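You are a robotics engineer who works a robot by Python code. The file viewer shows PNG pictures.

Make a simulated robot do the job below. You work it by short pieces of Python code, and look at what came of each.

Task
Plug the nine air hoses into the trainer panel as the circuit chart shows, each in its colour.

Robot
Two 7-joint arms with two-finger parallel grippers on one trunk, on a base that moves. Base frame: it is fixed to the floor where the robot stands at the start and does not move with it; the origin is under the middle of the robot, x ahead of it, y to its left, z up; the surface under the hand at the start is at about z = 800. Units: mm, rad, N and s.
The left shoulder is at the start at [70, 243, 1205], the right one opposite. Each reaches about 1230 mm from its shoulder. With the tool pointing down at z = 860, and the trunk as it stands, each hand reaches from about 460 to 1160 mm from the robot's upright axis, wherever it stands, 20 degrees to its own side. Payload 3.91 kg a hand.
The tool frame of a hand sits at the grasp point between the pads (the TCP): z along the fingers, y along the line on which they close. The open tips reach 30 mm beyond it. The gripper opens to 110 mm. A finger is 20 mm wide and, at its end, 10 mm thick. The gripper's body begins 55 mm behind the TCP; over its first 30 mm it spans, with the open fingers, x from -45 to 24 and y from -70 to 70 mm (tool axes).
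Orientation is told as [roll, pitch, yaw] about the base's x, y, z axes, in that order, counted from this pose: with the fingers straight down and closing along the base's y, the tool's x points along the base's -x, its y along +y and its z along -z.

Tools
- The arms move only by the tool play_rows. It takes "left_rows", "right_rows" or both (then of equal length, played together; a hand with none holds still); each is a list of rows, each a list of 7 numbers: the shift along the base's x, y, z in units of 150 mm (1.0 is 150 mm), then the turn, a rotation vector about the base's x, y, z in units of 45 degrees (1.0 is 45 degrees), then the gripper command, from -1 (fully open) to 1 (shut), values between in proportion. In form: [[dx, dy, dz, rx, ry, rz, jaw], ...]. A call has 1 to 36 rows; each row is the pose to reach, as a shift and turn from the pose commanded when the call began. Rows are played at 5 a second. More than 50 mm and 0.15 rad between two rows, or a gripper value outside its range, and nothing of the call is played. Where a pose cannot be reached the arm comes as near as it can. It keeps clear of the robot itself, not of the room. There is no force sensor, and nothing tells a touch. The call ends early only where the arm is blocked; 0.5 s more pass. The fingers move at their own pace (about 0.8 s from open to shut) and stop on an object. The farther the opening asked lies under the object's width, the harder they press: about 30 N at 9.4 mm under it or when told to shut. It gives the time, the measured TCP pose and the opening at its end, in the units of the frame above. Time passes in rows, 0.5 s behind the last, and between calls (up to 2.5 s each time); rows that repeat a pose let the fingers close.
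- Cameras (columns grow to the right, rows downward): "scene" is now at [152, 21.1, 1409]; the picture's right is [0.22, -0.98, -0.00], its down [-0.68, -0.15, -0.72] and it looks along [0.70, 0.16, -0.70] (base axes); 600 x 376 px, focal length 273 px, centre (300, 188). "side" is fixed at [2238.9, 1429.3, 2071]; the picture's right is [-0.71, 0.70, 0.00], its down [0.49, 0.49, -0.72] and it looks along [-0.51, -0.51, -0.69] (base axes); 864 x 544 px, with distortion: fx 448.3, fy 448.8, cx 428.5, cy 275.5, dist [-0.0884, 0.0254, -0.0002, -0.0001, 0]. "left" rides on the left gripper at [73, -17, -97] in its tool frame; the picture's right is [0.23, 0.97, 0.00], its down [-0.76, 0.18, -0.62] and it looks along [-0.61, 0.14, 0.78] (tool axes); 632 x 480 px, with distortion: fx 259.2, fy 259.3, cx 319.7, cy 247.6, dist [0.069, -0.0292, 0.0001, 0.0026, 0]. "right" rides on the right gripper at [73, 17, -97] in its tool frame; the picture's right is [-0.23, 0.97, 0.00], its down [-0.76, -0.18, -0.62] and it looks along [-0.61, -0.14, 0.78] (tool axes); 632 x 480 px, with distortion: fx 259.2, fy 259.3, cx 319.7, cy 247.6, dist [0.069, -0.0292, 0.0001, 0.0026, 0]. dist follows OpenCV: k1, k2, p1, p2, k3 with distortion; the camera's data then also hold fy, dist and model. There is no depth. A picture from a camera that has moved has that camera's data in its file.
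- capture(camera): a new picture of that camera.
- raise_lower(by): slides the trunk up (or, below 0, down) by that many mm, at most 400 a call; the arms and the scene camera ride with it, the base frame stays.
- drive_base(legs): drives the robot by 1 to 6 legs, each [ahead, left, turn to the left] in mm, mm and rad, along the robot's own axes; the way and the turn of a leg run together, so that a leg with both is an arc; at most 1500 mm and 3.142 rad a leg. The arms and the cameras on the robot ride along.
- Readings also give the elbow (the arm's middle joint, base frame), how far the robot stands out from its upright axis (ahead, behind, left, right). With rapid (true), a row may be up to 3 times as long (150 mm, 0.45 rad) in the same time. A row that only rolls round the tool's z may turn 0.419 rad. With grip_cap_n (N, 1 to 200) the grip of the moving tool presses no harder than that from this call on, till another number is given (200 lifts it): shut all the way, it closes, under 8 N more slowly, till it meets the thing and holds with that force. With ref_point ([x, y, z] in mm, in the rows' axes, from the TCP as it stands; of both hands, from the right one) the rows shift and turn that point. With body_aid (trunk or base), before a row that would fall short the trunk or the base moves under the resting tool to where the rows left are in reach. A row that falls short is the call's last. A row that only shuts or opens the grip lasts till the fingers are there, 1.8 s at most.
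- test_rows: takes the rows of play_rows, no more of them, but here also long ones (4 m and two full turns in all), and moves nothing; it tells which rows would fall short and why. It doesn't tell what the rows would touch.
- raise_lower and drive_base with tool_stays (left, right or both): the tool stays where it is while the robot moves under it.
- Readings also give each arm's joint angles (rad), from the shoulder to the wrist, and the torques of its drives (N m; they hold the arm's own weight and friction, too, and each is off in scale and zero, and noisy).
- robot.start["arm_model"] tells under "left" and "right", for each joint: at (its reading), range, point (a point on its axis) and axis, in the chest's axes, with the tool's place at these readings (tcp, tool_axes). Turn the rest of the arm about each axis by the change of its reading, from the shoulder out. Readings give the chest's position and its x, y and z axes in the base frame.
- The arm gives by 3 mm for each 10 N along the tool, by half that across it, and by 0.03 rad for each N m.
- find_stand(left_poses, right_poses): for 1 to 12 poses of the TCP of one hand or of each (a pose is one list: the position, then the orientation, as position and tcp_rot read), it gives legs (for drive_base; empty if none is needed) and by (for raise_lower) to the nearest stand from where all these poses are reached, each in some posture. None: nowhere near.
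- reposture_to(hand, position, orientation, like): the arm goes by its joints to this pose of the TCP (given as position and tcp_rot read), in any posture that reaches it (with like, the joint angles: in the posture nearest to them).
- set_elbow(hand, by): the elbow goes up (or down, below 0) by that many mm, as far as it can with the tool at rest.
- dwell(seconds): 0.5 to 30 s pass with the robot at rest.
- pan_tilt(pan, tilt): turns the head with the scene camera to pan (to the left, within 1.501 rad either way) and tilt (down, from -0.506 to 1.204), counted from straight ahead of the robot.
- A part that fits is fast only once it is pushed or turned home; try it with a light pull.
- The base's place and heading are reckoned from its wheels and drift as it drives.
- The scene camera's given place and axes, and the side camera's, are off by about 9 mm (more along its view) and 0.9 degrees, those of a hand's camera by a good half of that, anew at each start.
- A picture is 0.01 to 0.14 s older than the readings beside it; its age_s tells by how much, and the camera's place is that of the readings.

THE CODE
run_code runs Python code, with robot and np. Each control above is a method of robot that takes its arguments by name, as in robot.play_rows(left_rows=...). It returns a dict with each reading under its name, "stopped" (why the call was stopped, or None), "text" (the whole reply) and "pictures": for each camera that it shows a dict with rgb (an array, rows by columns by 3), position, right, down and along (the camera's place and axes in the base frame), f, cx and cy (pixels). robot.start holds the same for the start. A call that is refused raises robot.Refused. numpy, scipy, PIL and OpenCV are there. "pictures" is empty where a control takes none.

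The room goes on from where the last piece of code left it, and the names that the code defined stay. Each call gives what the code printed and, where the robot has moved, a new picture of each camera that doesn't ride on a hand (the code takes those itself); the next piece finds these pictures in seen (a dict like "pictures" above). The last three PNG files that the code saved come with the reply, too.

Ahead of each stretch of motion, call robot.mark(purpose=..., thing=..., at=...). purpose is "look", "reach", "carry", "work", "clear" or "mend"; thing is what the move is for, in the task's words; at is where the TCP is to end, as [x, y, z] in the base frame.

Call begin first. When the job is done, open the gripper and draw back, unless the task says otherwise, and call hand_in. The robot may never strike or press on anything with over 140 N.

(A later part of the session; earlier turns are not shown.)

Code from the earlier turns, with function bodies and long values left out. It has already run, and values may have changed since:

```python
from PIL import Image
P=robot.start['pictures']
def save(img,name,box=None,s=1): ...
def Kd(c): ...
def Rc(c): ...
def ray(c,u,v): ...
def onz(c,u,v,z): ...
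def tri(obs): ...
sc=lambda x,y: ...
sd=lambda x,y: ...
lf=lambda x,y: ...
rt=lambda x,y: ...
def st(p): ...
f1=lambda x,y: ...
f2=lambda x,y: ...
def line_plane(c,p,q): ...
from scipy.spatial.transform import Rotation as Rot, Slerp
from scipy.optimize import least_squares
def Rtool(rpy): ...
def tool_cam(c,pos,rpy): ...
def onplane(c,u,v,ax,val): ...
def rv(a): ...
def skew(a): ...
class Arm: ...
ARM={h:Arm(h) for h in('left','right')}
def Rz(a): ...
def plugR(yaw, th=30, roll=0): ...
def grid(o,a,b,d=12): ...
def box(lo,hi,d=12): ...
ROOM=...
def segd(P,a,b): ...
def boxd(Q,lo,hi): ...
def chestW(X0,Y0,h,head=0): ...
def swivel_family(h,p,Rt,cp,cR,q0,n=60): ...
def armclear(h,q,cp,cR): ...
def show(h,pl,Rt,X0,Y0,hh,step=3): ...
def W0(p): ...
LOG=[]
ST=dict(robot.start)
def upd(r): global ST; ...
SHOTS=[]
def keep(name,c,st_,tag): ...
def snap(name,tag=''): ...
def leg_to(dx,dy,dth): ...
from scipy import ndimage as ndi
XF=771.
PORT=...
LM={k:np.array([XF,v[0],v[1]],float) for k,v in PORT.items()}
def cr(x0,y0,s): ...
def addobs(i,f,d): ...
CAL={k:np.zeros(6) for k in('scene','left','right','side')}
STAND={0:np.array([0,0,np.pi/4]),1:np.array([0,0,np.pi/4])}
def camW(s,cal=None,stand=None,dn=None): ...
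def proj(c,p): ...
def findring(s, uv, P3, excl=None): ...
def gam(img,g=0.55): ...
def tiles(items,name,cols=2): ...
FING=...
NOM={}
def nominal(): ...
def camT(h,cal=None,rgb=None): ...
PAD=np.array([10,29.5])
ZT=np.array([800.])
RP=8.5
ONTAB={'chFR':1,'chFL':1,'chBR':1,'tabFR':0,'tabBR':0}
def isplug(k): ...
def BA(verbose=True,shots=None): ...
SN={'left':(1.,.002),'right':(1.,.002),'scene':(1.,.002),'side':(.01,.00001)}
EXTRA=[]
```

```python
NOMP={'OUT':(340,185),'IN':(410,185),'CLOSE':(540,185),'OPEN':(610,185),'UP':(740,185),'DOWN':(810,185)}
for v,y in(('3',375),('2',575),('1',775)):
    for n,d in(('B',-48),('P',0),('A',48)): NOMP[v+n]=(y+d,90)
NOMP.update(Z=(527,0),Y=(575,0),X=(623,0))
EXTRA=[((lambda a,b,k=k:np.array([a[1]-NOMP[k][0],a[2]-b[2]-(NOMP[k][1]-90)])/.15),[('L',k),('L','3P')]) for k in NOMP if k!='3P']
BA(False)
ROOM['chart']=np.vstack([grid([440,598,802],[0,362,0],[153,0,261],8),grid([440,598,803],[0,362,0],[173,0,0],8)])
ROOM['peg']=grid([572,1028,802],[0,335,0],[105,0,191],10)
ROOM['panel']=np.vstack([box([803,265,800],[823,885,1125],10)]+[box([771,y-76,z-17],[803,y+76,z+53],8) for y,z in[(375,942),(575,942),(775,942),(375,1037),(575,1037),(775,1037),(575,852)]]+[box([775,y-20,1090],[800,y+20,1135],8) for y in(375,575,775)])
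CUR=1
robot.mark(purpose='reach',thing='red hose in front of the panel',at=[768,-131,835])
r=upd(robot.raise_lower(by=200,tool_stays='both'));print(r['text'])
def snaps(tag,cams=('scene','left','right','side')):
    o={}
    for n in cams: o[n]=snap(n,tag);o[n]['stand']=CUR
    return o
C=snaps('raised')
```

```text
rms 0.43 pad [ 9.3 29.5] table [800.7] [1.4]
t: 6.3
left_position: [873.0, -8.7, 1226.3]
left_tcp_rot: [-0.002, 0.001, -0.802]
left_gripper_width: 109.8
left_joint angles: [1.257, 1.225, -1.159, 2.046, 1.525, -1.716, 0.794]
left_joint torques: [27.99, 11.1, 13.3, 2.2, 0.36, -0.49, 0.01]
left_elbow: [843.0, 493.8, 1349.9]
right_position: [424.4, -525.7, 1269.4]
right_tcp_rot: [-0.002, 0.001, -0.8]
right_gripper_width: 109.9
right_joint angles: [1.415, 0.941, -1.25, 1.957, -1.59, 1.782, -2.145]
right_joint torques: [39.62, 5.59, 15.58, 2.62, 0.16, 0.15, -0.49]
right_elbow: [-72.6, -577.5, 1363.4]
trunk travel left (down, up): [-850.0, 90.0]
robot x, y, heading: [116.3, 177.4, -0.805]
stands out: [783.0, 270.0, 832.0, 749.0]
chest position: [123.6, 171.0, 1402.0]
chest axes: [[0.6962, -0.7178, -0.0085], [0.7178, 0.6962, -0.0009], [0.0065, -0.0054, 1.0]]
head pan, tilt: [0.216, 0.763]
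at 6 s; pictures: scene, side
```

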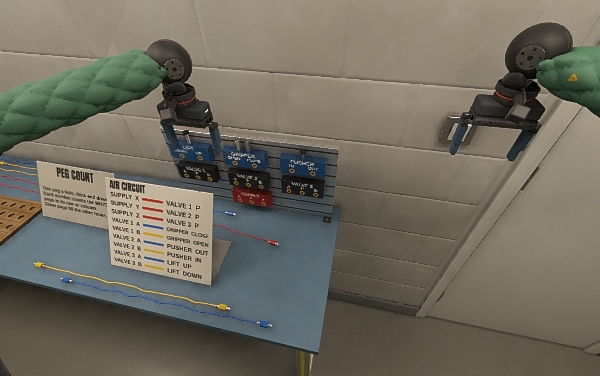

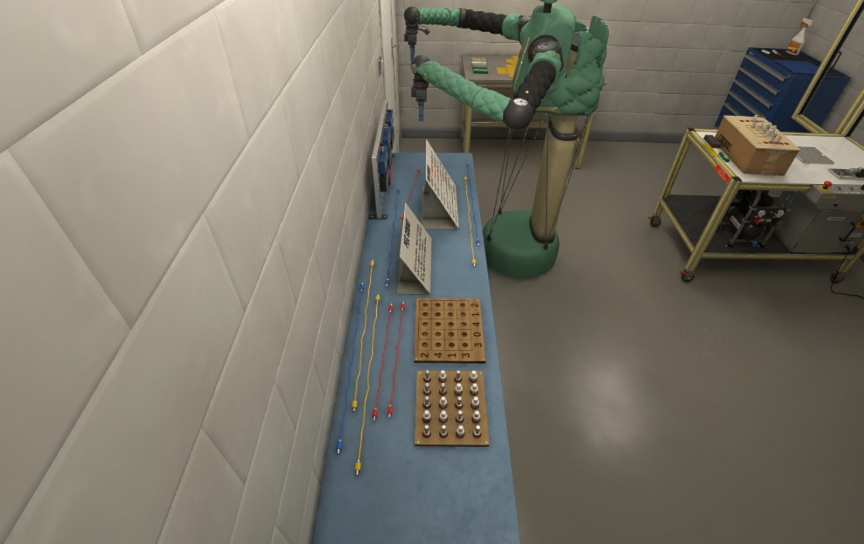

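```python
for h in ARM:
    qa=np.array(LOG[0][h+'_joint angles']);qb=np.array(LOG[1][h+'_joint angles']);A=ARM[h]
    pa,Ra,_,_=A.fk(qa);pb,Rb,_,_=A.fk(qb);q=qa.copy()
    for u in np.linspace(0,1,21): q,e=A.ik(pa+(pb-pa)*u,Ra,q)
    print(h,q.round(3).tolist(),qb.tolist(),A.fk(q)[2][3],A.fk(qb)[2][3])
def T_W(): T=STAND[CUR];return Rz(T[2]),np.array([T[0],T[1],0])
def readW(h,st_=None):
    st_=ST if st_ is None else st_;Rw,t=T_W();return Rw@np.array(st_[h+'_position'])+t,Rw@Rtool(st_[h+'_tcp_rot'])
def chest_now():
    Rw,t=T_W();return Rw@np.array(ST['chest position'])+t,Rw@Rot.from_matrix(np.array(ST['chest axes']).T).as_matrix()
def toB(p): Rw,t=T_W();return Rw.T@(np.array(p)-t)
def baseW():
    Rw,t=T_W();x,y,a=ST['robot x, y, heading'];return (Rw@[x,y,0]+t)[:2],a+STAND[CUR][2]
CMD={};JAW={'left':-1.,'right':-1.}
def resync(hs=('left','right')):
    for h in hs: CMD[h]=(np.array(ST[h+'_position'],float),Rtool(ST[h+'_tcp_rot']))
def cmdW(h): Rw,t=T_W();return Rw@CMD[h][0]+t,Rw@CMD[h][1]
resync()
def jaw(w): return float(np.clip(1-2*w/110,-1,1))
def wid(j): return (1-j)*55
TH=25.
def handboxes(h,w):
    sy=-1 if h=='left' else 1
    B={'f1':([-10,w/2,8],[10,w/2+10,30]),'f2':([-10,-w/2-10,8],[10,-w/2,30]),'g1':([-11,w/2,-57],[11,w/2+16,8]),'g2':([-11,-w/2-16,-57],[11,-w/2,8]),
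    'rail':([-22,-52,-78],[24,52,-56]),'body':([-45,-54,-120],[26,54,-72]),'cam':([55,sy*20-22,-130],[98,sy*20+22,-86]),'brk':([20,-25,-140],[80,25,-112])}
    return B
def clearance(h,p,Rt,w,q=None,cp=None,cR=None,plug=False,room=None):
    res={};room=ROOM if room is None else room
    B=handboxes(h,w);wr=p-Rt[:,2]*192
    for k,G in room.items():
        G=G[np.linalg.norm(G-(p-Rt[:,2]*90),axis=1)<260]
        if len(G)==0: continue
        Q=(G-p)@Rt
        for n,(lo,hi) in B.items(): res[n+'-'+k]=boxd(Q,lo,hi).min()
        res['wrist-'+k]=min(np.linalg.norm(G-wr,axis=1).min()-46,segd(G,wr,p-Rt[:,2]*130).min()-30)
        if plug: res['plug-'+k]=segd(Q,GP+AXT*-15,GP+AXT*25).min()-7
    for n,(lo,hi) in B.items():
        V=np.array([[a,b,c] for a in(lo[0],hi[0]) for b in(lo[1],hi[1]) for c in(lo[2],hi[2])])@Rt.T+p
        res[n+'-wall']=875-V[:,0].max()
        if n not in('f1','f2'): res[n+'-table']=V[:,2].min()-800
    res['wrist-wall']=875-wr[0]-46
    el=None
    if q is not None:
        P_=ARM[h].fk(q)[2]@cR.T+cp;el=P_[3];u=(el-wr)/np.linalg.norm(el-wr)
        for k,G in room.items(): res['fore-'+k]=min(segd(G,wr,wr+u*100).min()-46,segd(G,wr+u*100,el).min()-58)
        res['elbow-wall']=875-el[0]-65
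    return res,el
GP=np.array([0,0,25.5]);AXT=np.array([-np.cos(np.radians(TH)),0,np.sin(np.radians(TH))])
def PP(pt,yaw,roll=0,th=TH):
    # TCP pose that puts the grip point at pt with the plug along yaw
    Rt=plugR(yaw,th,roll);return np.array(pt,float)-Rt@GP,Rt
from scipy.interpolate import PchipInterpolator, CubicSpline
def dense(h,wps,start=None):
    p0,R_=cmdW(h) if start is None else start
    ps=[p0]+[np.array(w[0],float) for w in wps];Rs=[R_]+[w[1] for w in wps];js=[JAW[h]]
    for w in wps: js.append(w[2] if len(w)>2 and w[2] is not None else js[-1])
    ref=Rot.from_matrix(Rs).mean();rvs=(Rot.from_matrix(Rs)*ref.inv()).as_rotvec()
    cost=[max(np.linalg.norm(ps[i+1]-ps[i])/48,np.linalg.norm(rvs[i+1]-rvs[i])/.14,1e-3) for i in range(len(wps))]
    u=np.r_[0,np.cumsum(np.array(cost)**.7)]
    f=PchipInterpolator(u,np.c_[ps,rvs,js]);Y=f(np.linspace(0,u[-1],600))
    Rr=Rot.from_rotvec(Y[:,3:6])*ref
    ds=np.maximum(np.linalg.norm(np.diff(Y[:,:3],axis=0),axis=1)/48,(Rr[1:]*Rr[:-1].inv()).magnitude()/.14)+1e-7
    return Y[:,:3],Rr,Y[:,6],np.r_[0,np.cumsum(ds)]
def plan(speed=0.85,n=None,ease=(2,3),**hands):
    Dn={h:dense(h,w) for h,w in hands.items()};Lm=max(d[3][-1] for d in Dn.values())
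    if n is None: n=max(2,int(np.ceil(Lm/speed+sum(ease)/2)))
    v=np.minimum(1,np.minimum((np.arange(n)+1)/(ease[0]+1),(n-np.arange(n))/(ease[1]+1)));fr=np.cumsum(v)/v.sum();out={}
    for h,(ps,Rr,js,s) in Dn.items():
        i=np.interp(fr*s[-1],s,np.arange(len(s)));sl=Slerp(np.arange(len(s)),Rr)(np.clip(i,0,len(s)-1)).as_matrix()
        out[h]=[(np.array([np.interp(a,np.arange(len(s)),ps[:,k]) for k in range(3)]),sl[m],float(np.interp(a,np.arange(len(s)),js))) for m,a in enumerate(i)]
    return out
def cat(*pls):
    hs={h for p in pls for h in p};out={h:[] for h in hs}
    for p in pls:
        n=len(next(iter(p.values())))
        for h in hs: out[h]+=p[h] if h in p else [out[h][-1] if out[h] else (*cmdW(h),JAW[h])]*n
    return out
def hand_pts(h,p,Rt,w,el):
    wr=p-Rt[:,2]*192;sy=-1 if h=='left' else 1
    o=[(p+Rt@[0,y,z],16) for y in(-w/2-6,w/2+6) for z in(20,-10,-40)]+[(p+Rt@[-8,y,-92],42) for y in(-25,25)]+[(p+Rt@[76,sy*20,-108],30),(p-Rt[:,2]*140,34),(wr,46)]
    if el is not None:o+=[(wr+(el-wr)*u,50+10*u) for u in np.linspace(.1,1,10)]
    return np.array([a for a,b in o]),np.array([b for a,b in o])
def check(pl,plug=(),quiet=False,qstart=None,chest=None):
    cp,cR=chest_now() if chest is None else chest;hp={};qs={}
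    for h in ARM:
        q=np.array(ST[h+'_joint angles']) if qstart is None else qstart[h].copy();A=ARM[h];worst={};hp[h]=[]
        rows=pl.get(h,[(*cmdW(h),JAW[h])]);err=0;marg=9
        for i,(p,Rt,j) in enumerate(rows):
            q,e=A.ik(cR.T@(p-cp),cR.T@Rt,q);err=max(err,e);m=np.minimum(q-A.rng[:,0],A.rng[:,1]-q)
            if m.min()<marg: marg=m.min();mj=(int(m.argmin())+1,i)
            w=max(wid(j),17 if h in plug else 0);res,el=clearance(h,p,Rt,w,q,cp,cR,h in plug);hp[h].append(hand_pts(h,p,Rt,w,el))
            for k,v in res.items():
                if k not in worst or v<worst[k][0]: worst[k]=(v,i)
        qs[h]=q
        if h in pl and not quiet: print(h,len(rows),'rows; ik err',round(err,4),'joint margin',round(marg,2),mj,'end q',q.round(2).tolist(),'elbow',el.round(),'| closest',[(k,int(v[0]),v[1]) for k,v in sorted(worst.items(),key=lambda a:a[1][0])[:4]])
    n=max(len(v) for v in hp.values());dd=[]
    for i in range(n):
        (a,ra),(b,rb)=[hp[h][min(i,len(hp[h])-1)] for h in ARM];dd.append((np.linalg.norm(a[:,None]-b[None],axis=2)-ra[:,None]-rb[None]).min())
    G=[[ (lambda r:r[0]+r[1]@GP)(pl[h][i] if h in pl else cmdW(h)) for h in ARM] for i in range(n)];sep=[np.linalg.norm(a-b) for a,b in G]
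    if not quiet: print('arm-arm',int(min(dd)),int(np.argmin(dd)),'plug sep max',int(max(sep)),'end',int(sep[-1]))
    return qs
def torows(h,poses):
    Rw,t=T_W();p0,R_=CMD[h];rows=[]
    for p,Rt,j in poses:
        rows.append([*((Rw.T@(p-t)-p0)/150),*(Rot.from_matrix(Rw.T@Rt@R_.T).as_rotvec()/(np.pi/4)),float(np.clip(j,-1,1))])
    return [[float(a) for a in r] for r in rows]
def test(pl):
    n=len(next(iter(pl.values())));ix=list(range(n)) if n<=36 else sorted(set(np.linspace(0,n-1,36).round().astype(int)))
    print(robot.test_rows(**{h+'_rows':torows(h,[pl[h][i] for i in ix]) for h in pl})['text'])
def play(pl,say=True,**kw):
    n=len(next(iter(pl.values())));parts=int(np.ceil(n/36));Rw,t=T_W()
    for ch in np.array_split(np.arange(n),parts):
        r=upd(robot.play_rows(**{h+'_rows':torows(h,[pl[h][i] for i in ch]) for h in pl},**kw))
        for h in pl:
            p,Rt,j=pl[h][ch[-1]];CMD[h]=(Rw.T@(p-t),Rw.T@Rt);JAW[h]=j
        if r.get('stopped'): print(r['text']);break
    if say:
        for h in pl:
            p,Rt=readW(h);pc,Rc_=cmdW(h)
            print(h,'grip pt',p+Rt@GP,'read-cmd',p-pc,(Rot.from_matrix(Rt@Rc_.T).as_rotvec()*1000).round(),'w',ST[h+'_gripper_width'],'q',ST[h+'_joint angles'],'elbow',(Rw@ST[h+'_elbow']+t).round())
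    return r
def mark(purpose,thing,pW): robot.mark(purpose=purpose,thing=thing,at=[round(float(a),1) for a in toB(pW)])
for h in ARM: print(h,readW(h)[0])
print(baseW())
c=camW(SHOTS[5]);f=cr(0,0,2)
save(SHOTS[5]['rgb'],'a.png',(190,70,260,115),16)
save(gam(C['scene']['rgb'],.7),'b.png',(130,25,250,160),8)
```

```text
left [1.247, 1.223, -1.146, 2.046, 1.522, -1.721, 0.796] [1.257, 1.225, -1.159, 2.046, 1.525, -1.716, 0.794] [269.5 738.3 -50.5] [269.1 738.6 -48.4]
right [1.411, 0.94, -1.245, 1.957, -1.591, 1.784, -2.144] [1.415, 0.941, -1.25, 1.957, -1.59, 1.782, -2.145] [ 404.3 -659.7  -39.7] [ 404.2 -659.9  -38.6]
left [ 613.3  622.7 1226.3]
right [ 676.7  -58.9 1269.4]
(array([-44.3, 204.5]), np.float64(0.002544488582300053))
at 6 s; pictures: a.png, b.png
```

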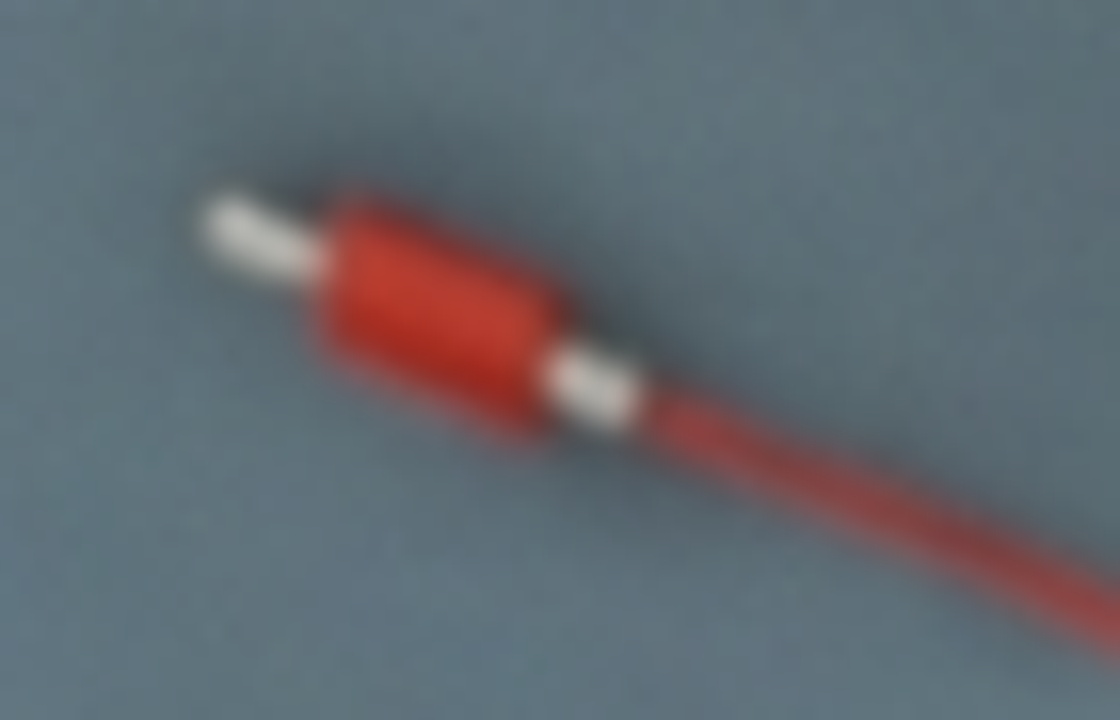

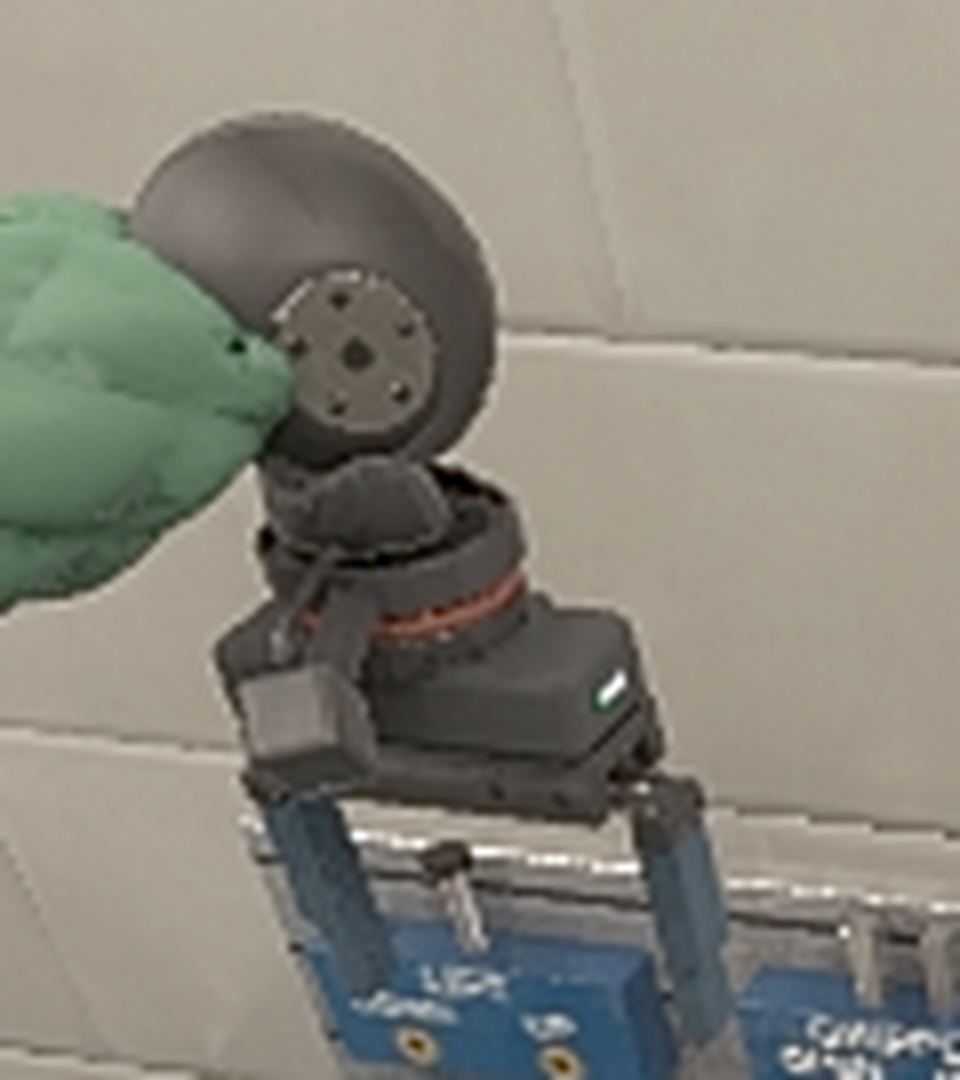

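```python
f=cr(190,70,16)
Q={k:onz(c,*f(*v),809) for k,v in {'tip':(195,215),'front':(330,270),'rear':(555,368),'ferr':(645,405),'s1':(465,235),'s2':(410,390)}.items()}
for k in Q: print(k,Q[k])
ax=Q['tip']-Q['ferr'];print(np.degrees(np.arctan2(ax[1],ax[0])),[round(np.linalg.norm(Q[a]-Q[b]),1) for a,b in[('tip','front'),('front','rear'),('rear','ferr'),('s1','s2')]])
yawR=np.degrees(np.arctan2(ax[1],ax[0]))
gR=LM['redR'].copy()
pl=plan(right=[(*PP([640,200,1080],-50),jaw(70)),(*PP(gR+[0,-25,110],yawR+5),jaw(44)),(*PP(gR+[0,0,40],yawR),jaw(44))])
qs=check(pl);test(pl)
pl2=cat(pl,{'right':[(*PP(gR,yawR),jaw(44))]});qs=check(pl2)
```

```text
tip [634.4 429.5 809. ]
front [635.9 442.7 809. ]
rear [639.1 465.3 809. ]
ferr [640.2 474.4 809. ]
s1 [629.4 456.2 809. ]
s2 [644.8 450.5 809. ]
-97.35494851573954 [np.float64(13.3), np.float64(22.8), np.float64(9.3), np.float64(16.5)]
right 20 rows; ik err 0.0001 joint margin 0.0 (6, 11) end q [1.01, -0.14, -1.51, 1.11, -2.2, 1.88, -0.17] elbow [ 476.   80. 1124.] | closest [('fore-chart', 32, 18), ('wrist-chart', 32, 18), ('brk-chart', 47, 15), ('cam-chart', 56, 15)]
arm-arm 31 15 plug sep max 676 end 391
every row is in reach
right 21 rows; ik err 0.0001 joint margin 0.0 (6, 11) end q [0.98, -0.16, -1.54, 1.04, -2.22, 1.82, -0.2] elbow [ 465.   90. 1111.] | closest [('g1-table', 19, 20), ('g2-table', 19, 20), ('fore-chart', 32, 18), ('wrist-chart', 32, 18)]
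arm-arm 31 15 plug sep max 676 end 428
at 6 s; pictures: scene, side
```

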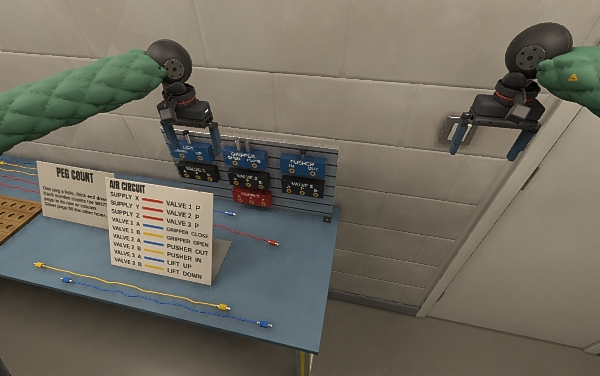

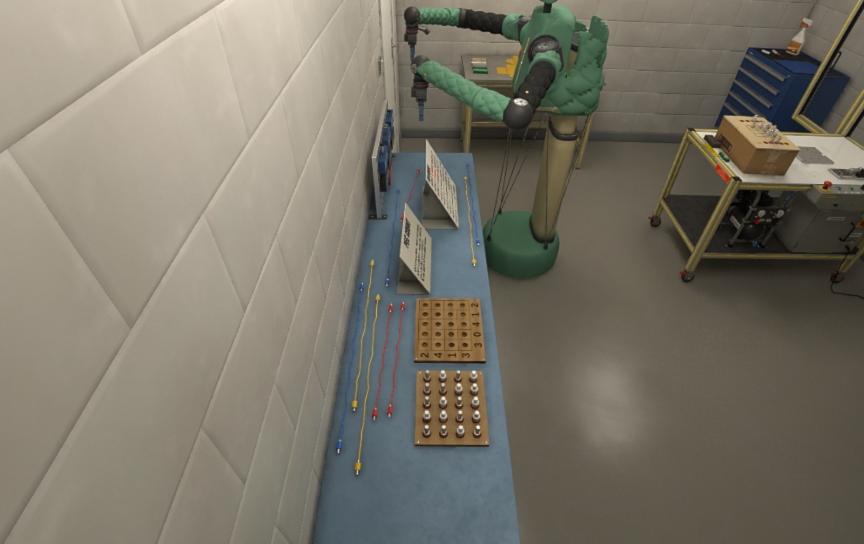

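```python
def axv(yaw): return np.array([np.cos(np.radians(yaw)),np.sin(np.radians(yaw)),0])
gR=LM['redR']-axv(yawR)*3.5
pl=plan(right=[(*PP([640,150,1060],-48,0,8),jaw(75)),(*PP(gR+[0,-70,95],yawR+8,0,21),jaw(44)),(*PP(gR+[0,0,35],yawR),jaw(44))])
qs=check(pl)
mark('reach','red hose, right plug',PP(gR,yawR)[0])
play(pl);print(qs['right'].round(2).tolist())
C=snaps('pre red R')
save(C['right']['rgb'],'a.png',None,2)
```

```text
right 20 rows; ik err 0.0 joint margin 0.13 (6, 15) end q [1.03, -0.15, -1.55, 1.09, -2.17, 1.85, -0.16] elbow [ 479.   85. 1132.] | closest [('fore-chart', 33, 19), ('wrist-chart', 33, 19), ('g1-table', 54, 19), ('g2-table', 54, 19)]
arm-arm 80 15 plug sep max 677 end 394
right grip pt [638.1 454.  844.1] read-cmd [ 0.4 -2.1  0.4] [ 2.  3. -5.] w 44.0 q [1.136, -0.133, -1.7, 1.147, -1.984, 1.768, -0.079] elbow [ 503.   72. 1174.]
[1.03, -0.15, -1.55, 1.09, -2.17, 1.85, -0.16]
at 11 s; pictures: scene, side, a.png
```

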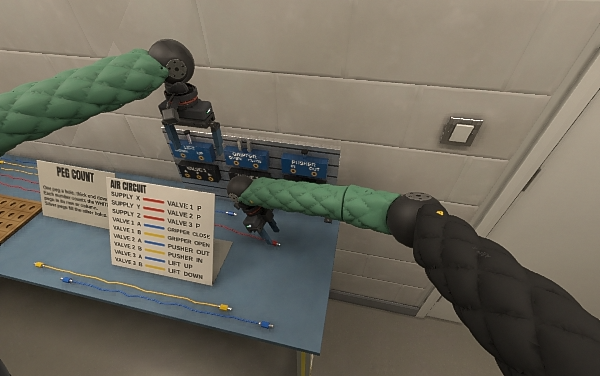

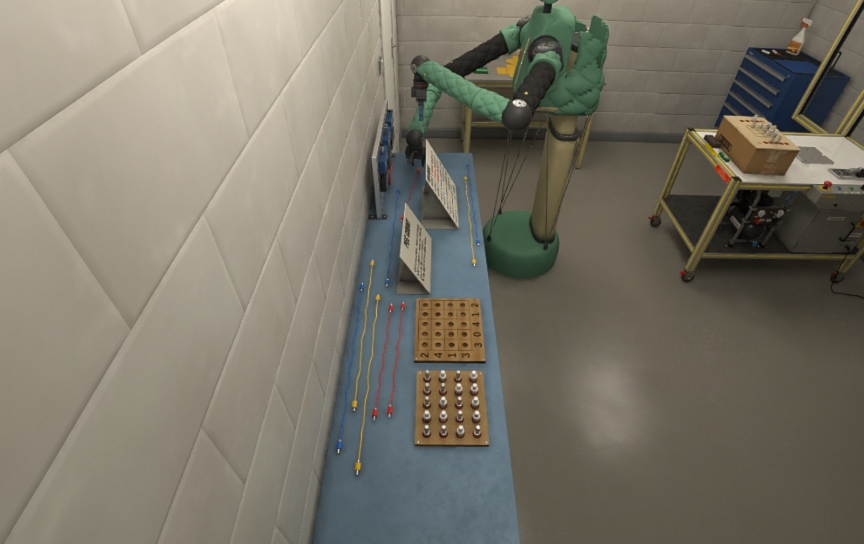

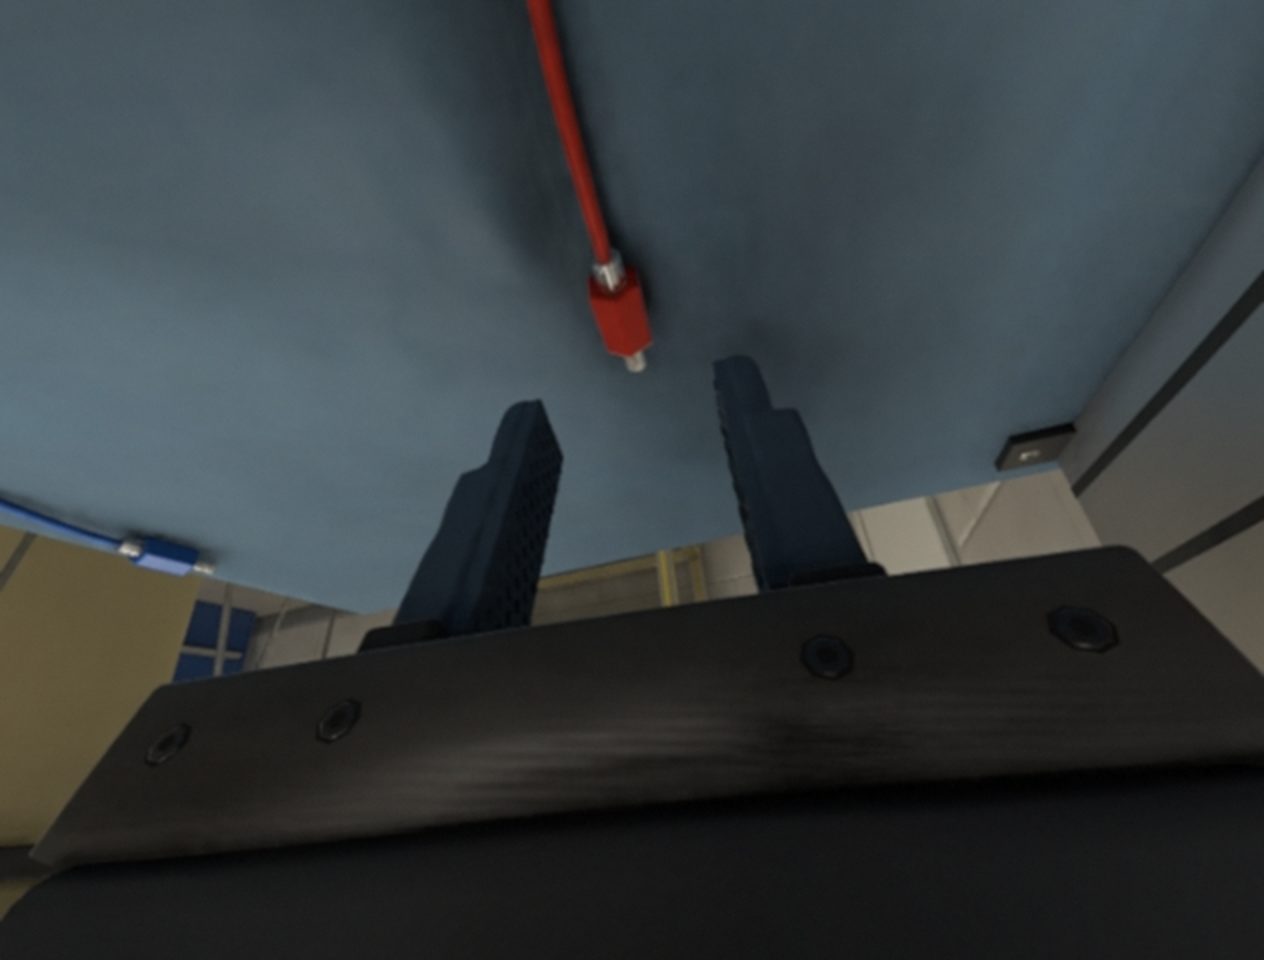

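```python
save(gam(C['right']['rgb'],.7),'a.png',(275,110,345,200),14)
save(gam(C['right']['rgb'],.7),'b.png',(45,255,120,300),14)
print(ST['chest position'])
```

```text
[129.5, 175.9, 1403.9]
at 11 s; pictures: a.png, b.png
```

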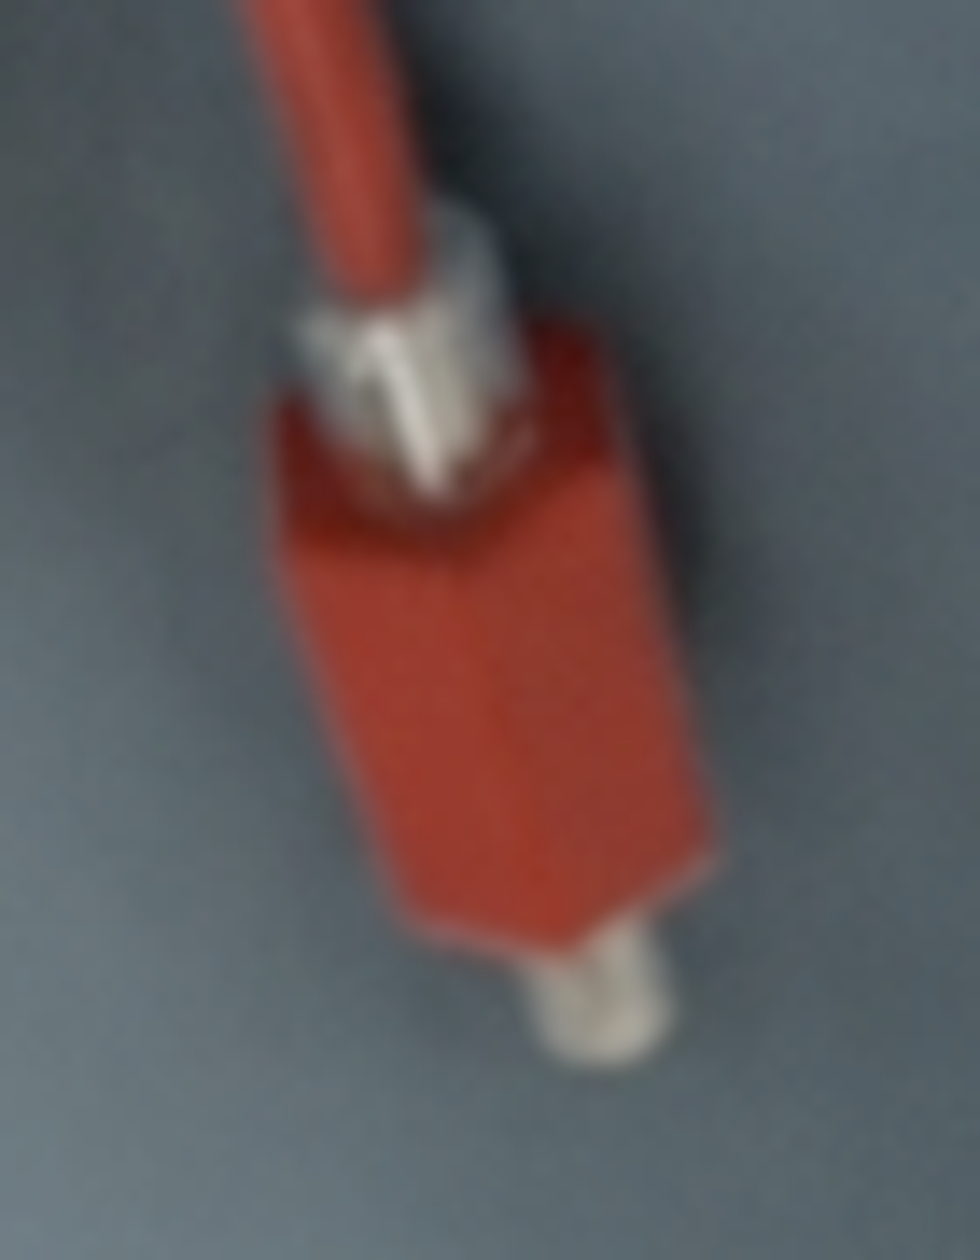

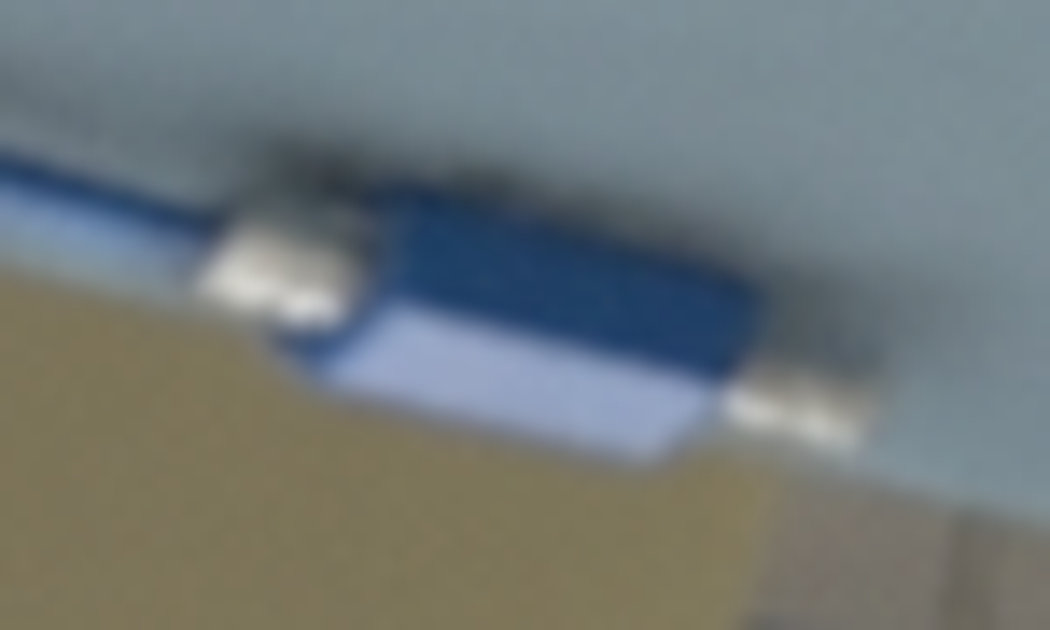

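```python
s=C['right'];c=camW(s)
def hexv(x,L,Rh):
    # x: centre(3), yaw, pitch, roll ; returns rear(6), front(6) vertices; vertex 0 on top, going toward the plug's left
    Rm=Rz(x[3])@rv([0,-x[4],0])@rv([x[5],0,0]);a=np.arange(6)*np.pi/3
    ring=np.stack([0*a,Rh*np.sin(a),Rh*np.cos(a)],1)
    return (ring+[-L/2,0,0])@Rm.T+x[:3],(ring+[L/2,0,0])@Rm.T+x[:3],Rm
f=cr(275,110,14)
ob=[(0,5,(270,540)),(0,0,(455,565)),(0,1,(630,465)),(0,4,(272,405)),(0,2,(597,325)),(1,5,(410,925)),(1,0,(565,957)),(1,1,(722,860))]
def res(x):
    V=hexv(np.r_[x[:4],0,x[4]],x[5],x[6]);return np.r_[np.concatenate([(proj(c,V[a][b])[0]-f(*uv))/.4 for a,b,uv in ob]),(x[:3]-LM['redR'])/1.5]
o=least_squares(res,np.r_[LM['redR'],np.radians(yawR),0,23,9]);print(o.x[:3],np.degrees(o.x[3:5]),o.x[5:],o.fun.round(1),LM['redR'])
xr=o.x
s['obs']={'redR':(*proj(c,xr[:3])[0],.4),'footR':(*cr(0,0,2)(1029,455),1.0),'bluR':(*cr(45,255,14)(530,318),.6)}
for k in s['obs']: print(k,proj(c,LM[k])[0],s['obs'][k])
V=hexv(np.r_[xr[:4],0,xr[4]],xr[5],xr[6]);Rm=V[2]
for d in(22,24,26,28): print(d,(proj(c,xr[:3]+Rm@[d,0,3.])[0]+.5-[275,110])*14)
BA()
print(LM['redR'])
```

```text
[637.4 454.5 806.9] [-98.9  -0.4] [21.6  7.7] [ 1.6  0.3  0.3  2.3 -1.6 -0.2 -0.8 -1.4  0.8 -1.   0.4 -0.3  0.9  0.6 -1.6 -0.2  0.   1.3 -1.2] [637.4 452.5 808.7]
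redR [311.7 160.1] (np.float64(310.3018032298664), np.float64(155.21052660989545), 0.4)
footR [514.5 227.9] (514.0, 227.0, 1.0)
bluR [ 79.9 280.9] (82.35714285714286, 277.2142857142857, 0.6)
22 [ 608.7 1042.4]
24 [ 616.8 1069.9]
26 [ 624.6 1096.9]
28 [ 632.3 1123.3]
rms 0.44 pad [ 9.3 29.7] table [799.] [1.2]
scene [-2.7  1.8 -9.2] [0.85, -0.03, 0.4] sd [1.8 1.8 1.4] [0.12, 0.13, 0.11]
left [ 0.6 -6.  -1.1] [0.44, 0.19, 0.16] sd [0.3 0.7 0.8] [0.11, 0.11, 0.09]
right [2.2 0.4 8.4] [-0.41, -0.11, -0.1] sd [0.3 0.7 0.8] [0.12, 0.12, 0.08]
side [ 0.7 -1.5 -1. ] [-0.08, 0.09, -0.46] sd [5.2 5.1 6.9] [0.15, 0.16, 0.18]
stand 0 [-1.8 -1.8] 45.03
stand 1 [ 3.3 -1.8] 46.23
scene start dn [-0.1  0.6 -0.1] [ 0.2  0.2 -0.4] med 0.07 worst pegTL 1.7
right start dn [ 0.2 -0.3 -1.1] [-0.9 -0.1 -0.3] med 0.13 worst chFR 0.9
left start dn [-0.1 -0.3 -0.1] [-1.7  0.4  1.1] med 0.23 worst chFL 0.5
side start dn [-0. -0.  0.] [0. 0. 0.] med 0.29 worst chTL 1.2
scene stand1 dn [-0.5 -0.4  0.2] [-0.1 -0.3  0.3] med 0.08 worst chFR 0.8
left stand1 dn [ 0.5  0.3 -0.2] [ 0.3 -0.6  0.1] med 0.1 worst 1A 0.8
right stand1 dn [-0.3  0.4  0.2] [1.1 0.4 0.8] med 0.43 worst tabBR 0.4
right pre red R dn [ 0.2 -0.3  1.2] [-0.5  1.  -0.3] med 0.29 worst footR 0.5
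[637.3 452.9 806.9]
at 11 s; pictures: none, as the robot has not moved
```

```python
c=camW(s)
def hexv(x,sh):
    L,a,b,t=sh;Rm=Rz(x[3])@rv([0,-x[4],0])@rv([x[5],0,0])
    ring=np.array([[0,0,t],[0,a,b],[0,a,-b],[0,0,-t],[0,-a,-b],[0,-a,b]],float)
    return (ring+[-L/2,0,0])@Rm.T+x[:3],(ring+[L/2,0,0])@Rm.T+x[:3],Rm
def res(x):
    V=hexv(np.r_[x[:4],0,x[4]],x[5:]);return np.r_[np.concatenate([(proj(c,V[a][b])[0]-f(*uv))/.4 for a,b,uv in ob]),(x[:3]-LM['redR'])/1.5]
o=least_squares(res,np.r_[LM['redR'],np.radians(yawR),0,23,7,4,8]);print(o.x[:3],np.degrees(o.x[3:5]),o.x[5:],o.fun.round(1),LM['redR'])
xr=o.x
print(onz(c,*f(365,270),xr[2]),onz(c,*f(600,1000),xr[2]),onz(c,*cr(0,0,2)(541,3),802.5),onz(c,*cr(0,0,2)(575,150),803))
```

```text
[637.2 452.8 807. ] [-98.9  -0.2] [22.   6.9  3.7  7.1] [ 0.9  0.2 -0.1  0.4 -1.1 -0.4 -1.3 -0.2  1.6  0.1  0.1  0.1  0.8 -0.5 -0.9  0.3 -0.  -0.1  0.1] [637.3 452.9 806.9]
[639.1 471.6 807. ] [633.5 430.7 807. ] [648.5 519.6 802.5] [643.4 495.8 803. ]
at 11 s; pictures: none, as the robot has not moved
```

```python
SH=np.array([22,6.9,3.7,7.1]);RP=7.;GP=np.array([0,0,27.2]);ZP=807.
def truePose(s):
    c=camW(s);t=camT(s['cam']);Rt=Rc(c)@Rc(t).T;return c['position']-Rt@t['position'],Rt
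def corr(h,s):
    # map from a wanted true pose to the pose to command
    pt,Rt=truePose(s);pc,Rc_=cmdW(h);dR=Rc_@Rt.T;dp=(pc+Rc_@GP)-(pt+Rt@GP)
    def g(pose):
        p,R_=pose;R2=dR@R_;return p+R_@GP+dp-R2@GP,R2
    g.dp=dp;g.dR=Rot.from_matrix(dR).as_rotvec();return g
g=corr('right',s);print(g.dp,g.dR*1000)
yawR=-98.9;gR=np.array([637.2,452.8,807.2])-axv(yawR)*3
tp=g(PP(gR,yawR))
pl=cat(plan(n=4,ease=(1,2),right=[(*tp,jaw(32))]),{'right':[(*tp,jaw(32)),(*tp,1.)]})
check(pl);mark('reach','red hose, right plug',tp[0]);play(pl)
C=snaps('grip red R',('right',))
save(gam(C['right']['rgb'],.7),'a.png',(250,120,390,260),8)
print(truePose(C['right'])[0]+truePose(C['right'])[1]@GP)
```

```text
[ 0.3  2.1 -2.4] [-0.1 -2.   3.3]
right 6 rows; ik err 0.0001 joint margin 0.23 (2, 3) end q [1.09, -0.17, -1.72, 1.03, -2.01, 1.71, -0.12] elbow [ 491.  101. 1158.] | closest [('g2-table', 17, 3), ('g1-table', 17, 5), ('wrist-chart', 35, 0), ('fore-chart', 35, 0)]
arm-arm 104 0 plug sep max 428 end 428
right grip pt [636.8 457.2 807. ] read-cmd [-1.2 -0.5  2.1] [-6. -1.  0.] w 14.6 q [1.103, -0.162, -1.724, 1.066, -2.002, 1.728, -0.087] elbow [ 492.   88. 1161.]
[635.6 456.6 807.2]
at 13 s; pictures: scene, side, a.png
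```

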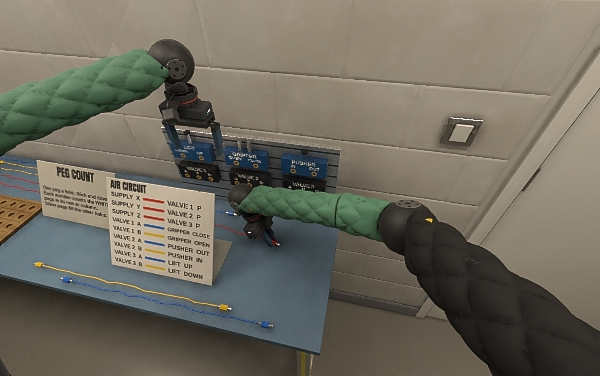

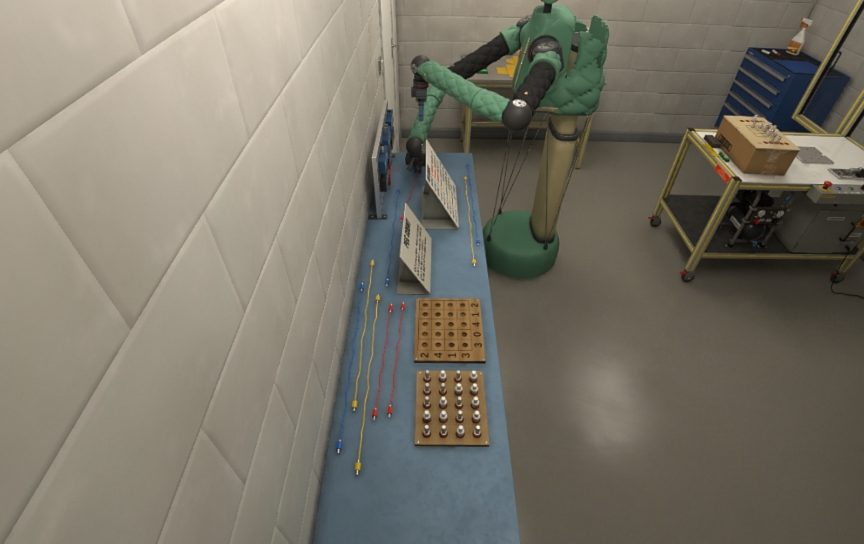

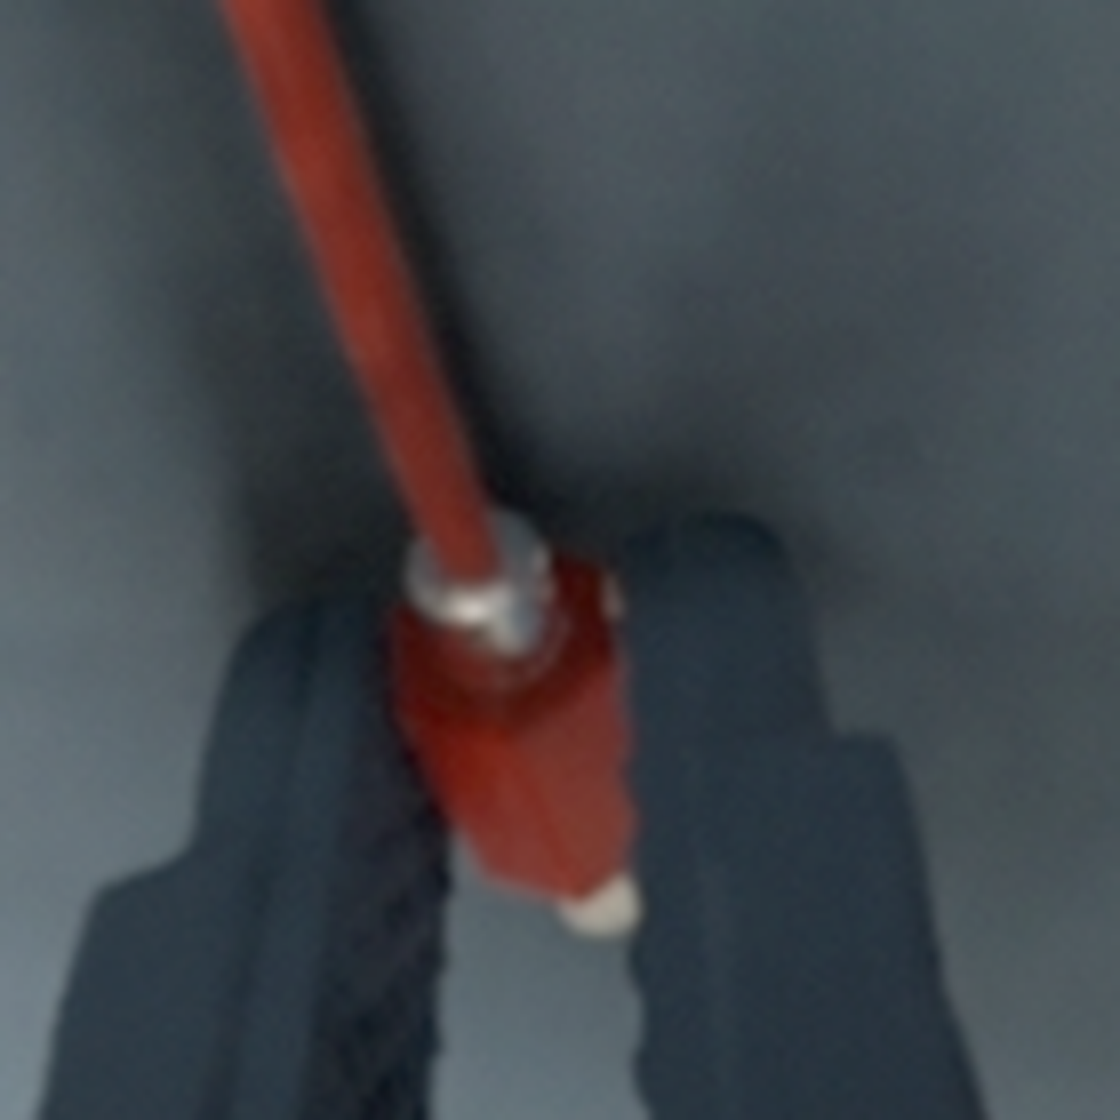

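```python
pl=plan(speed=0.8,right=[(*PP([634,420,828],-99),1.),(*PP([590,-30,830],-92),1.)],
 left=[(*PP([620,560,1180],25,0,5),jaw(85)),(*PP([628,440,1060],70,0,15),jaw(55)),(*PP([635,402,870],84),jaw(44))])
qs=check(pl,plug=('right',));test(pl)
```

```text
left 19 rows; ik err 0.0 joint margin 0.16 (6, 13) end q [0.99, 0.64, -1.48, 1.8, 0.84, -1.81, 2.62] elbow [ 403.  751. 1154.] | closest [('fore-chart', 55, 18), ('body-panel', 82, 18), ('g1-table', 82, 18), ('g2-table', 82, 18)]
right 19 rows; ik err 0.0002 joint margin 0.25 (2, 0) end q [1.18, 0.72, -1.83, 1.85, -2.14, 1.59, -0.25] elbow [ 422. -359. 1237.] | closest [('g2-table', 24, 0), ('g1-table', 24, 0), ('wrist-chart', 48, 0), ('fore-chart', 48, 0)]
arm-arm 80 13 plug sep max 436 end 436
every row is in reach
at 13 s; pictures: scene, side
```

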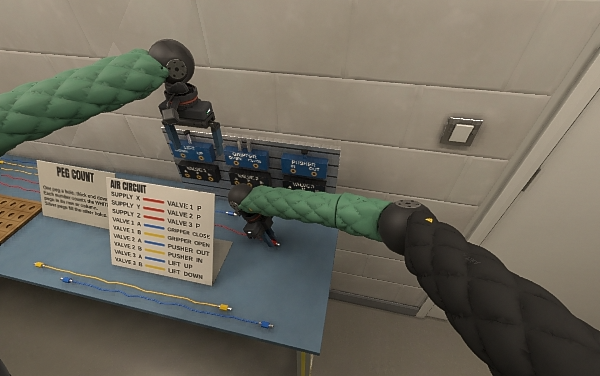

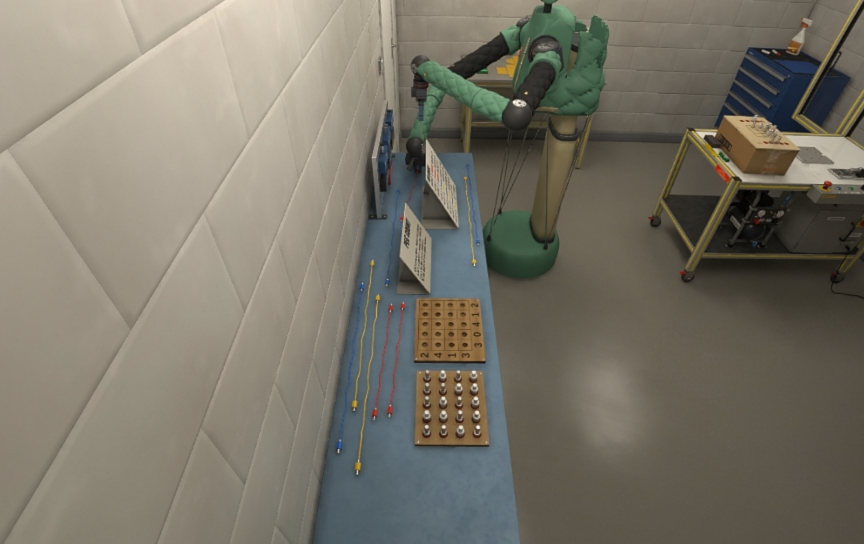

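```python
mark('carry','red hose, drawn out from behind the chart',pl['right'][-1][0]);play(pl)
C=snaps('pre red L')
save(C['left']['rgb'],'a.png',None,2)
save(gam(C['right']['rgb'],.7),'b.png',(250,120,390,260),8)
```

```text
right grip pt [588.7 -29.9 832.5] read-cmd [-1.2  0.1  2.4] [-2.  5. -4.] w 14.7 q [1.178, 0.726, -1.817, 1.871, -2.143, 1.62, -0.236] elbow [ 419. -366. 1236.]
left grip pt [634.9 402.5 873.3] read-cmd [-0.   0.5  3.2] [ 2. -0.  6.] w 43.9 q [0.97, 0.66, -1.452, 1.833, 0.831, -1.827, 2.63] elbow [ 393.  749. 1157.]
at 19 s; pictures: scene, side, a.png, b.png
```

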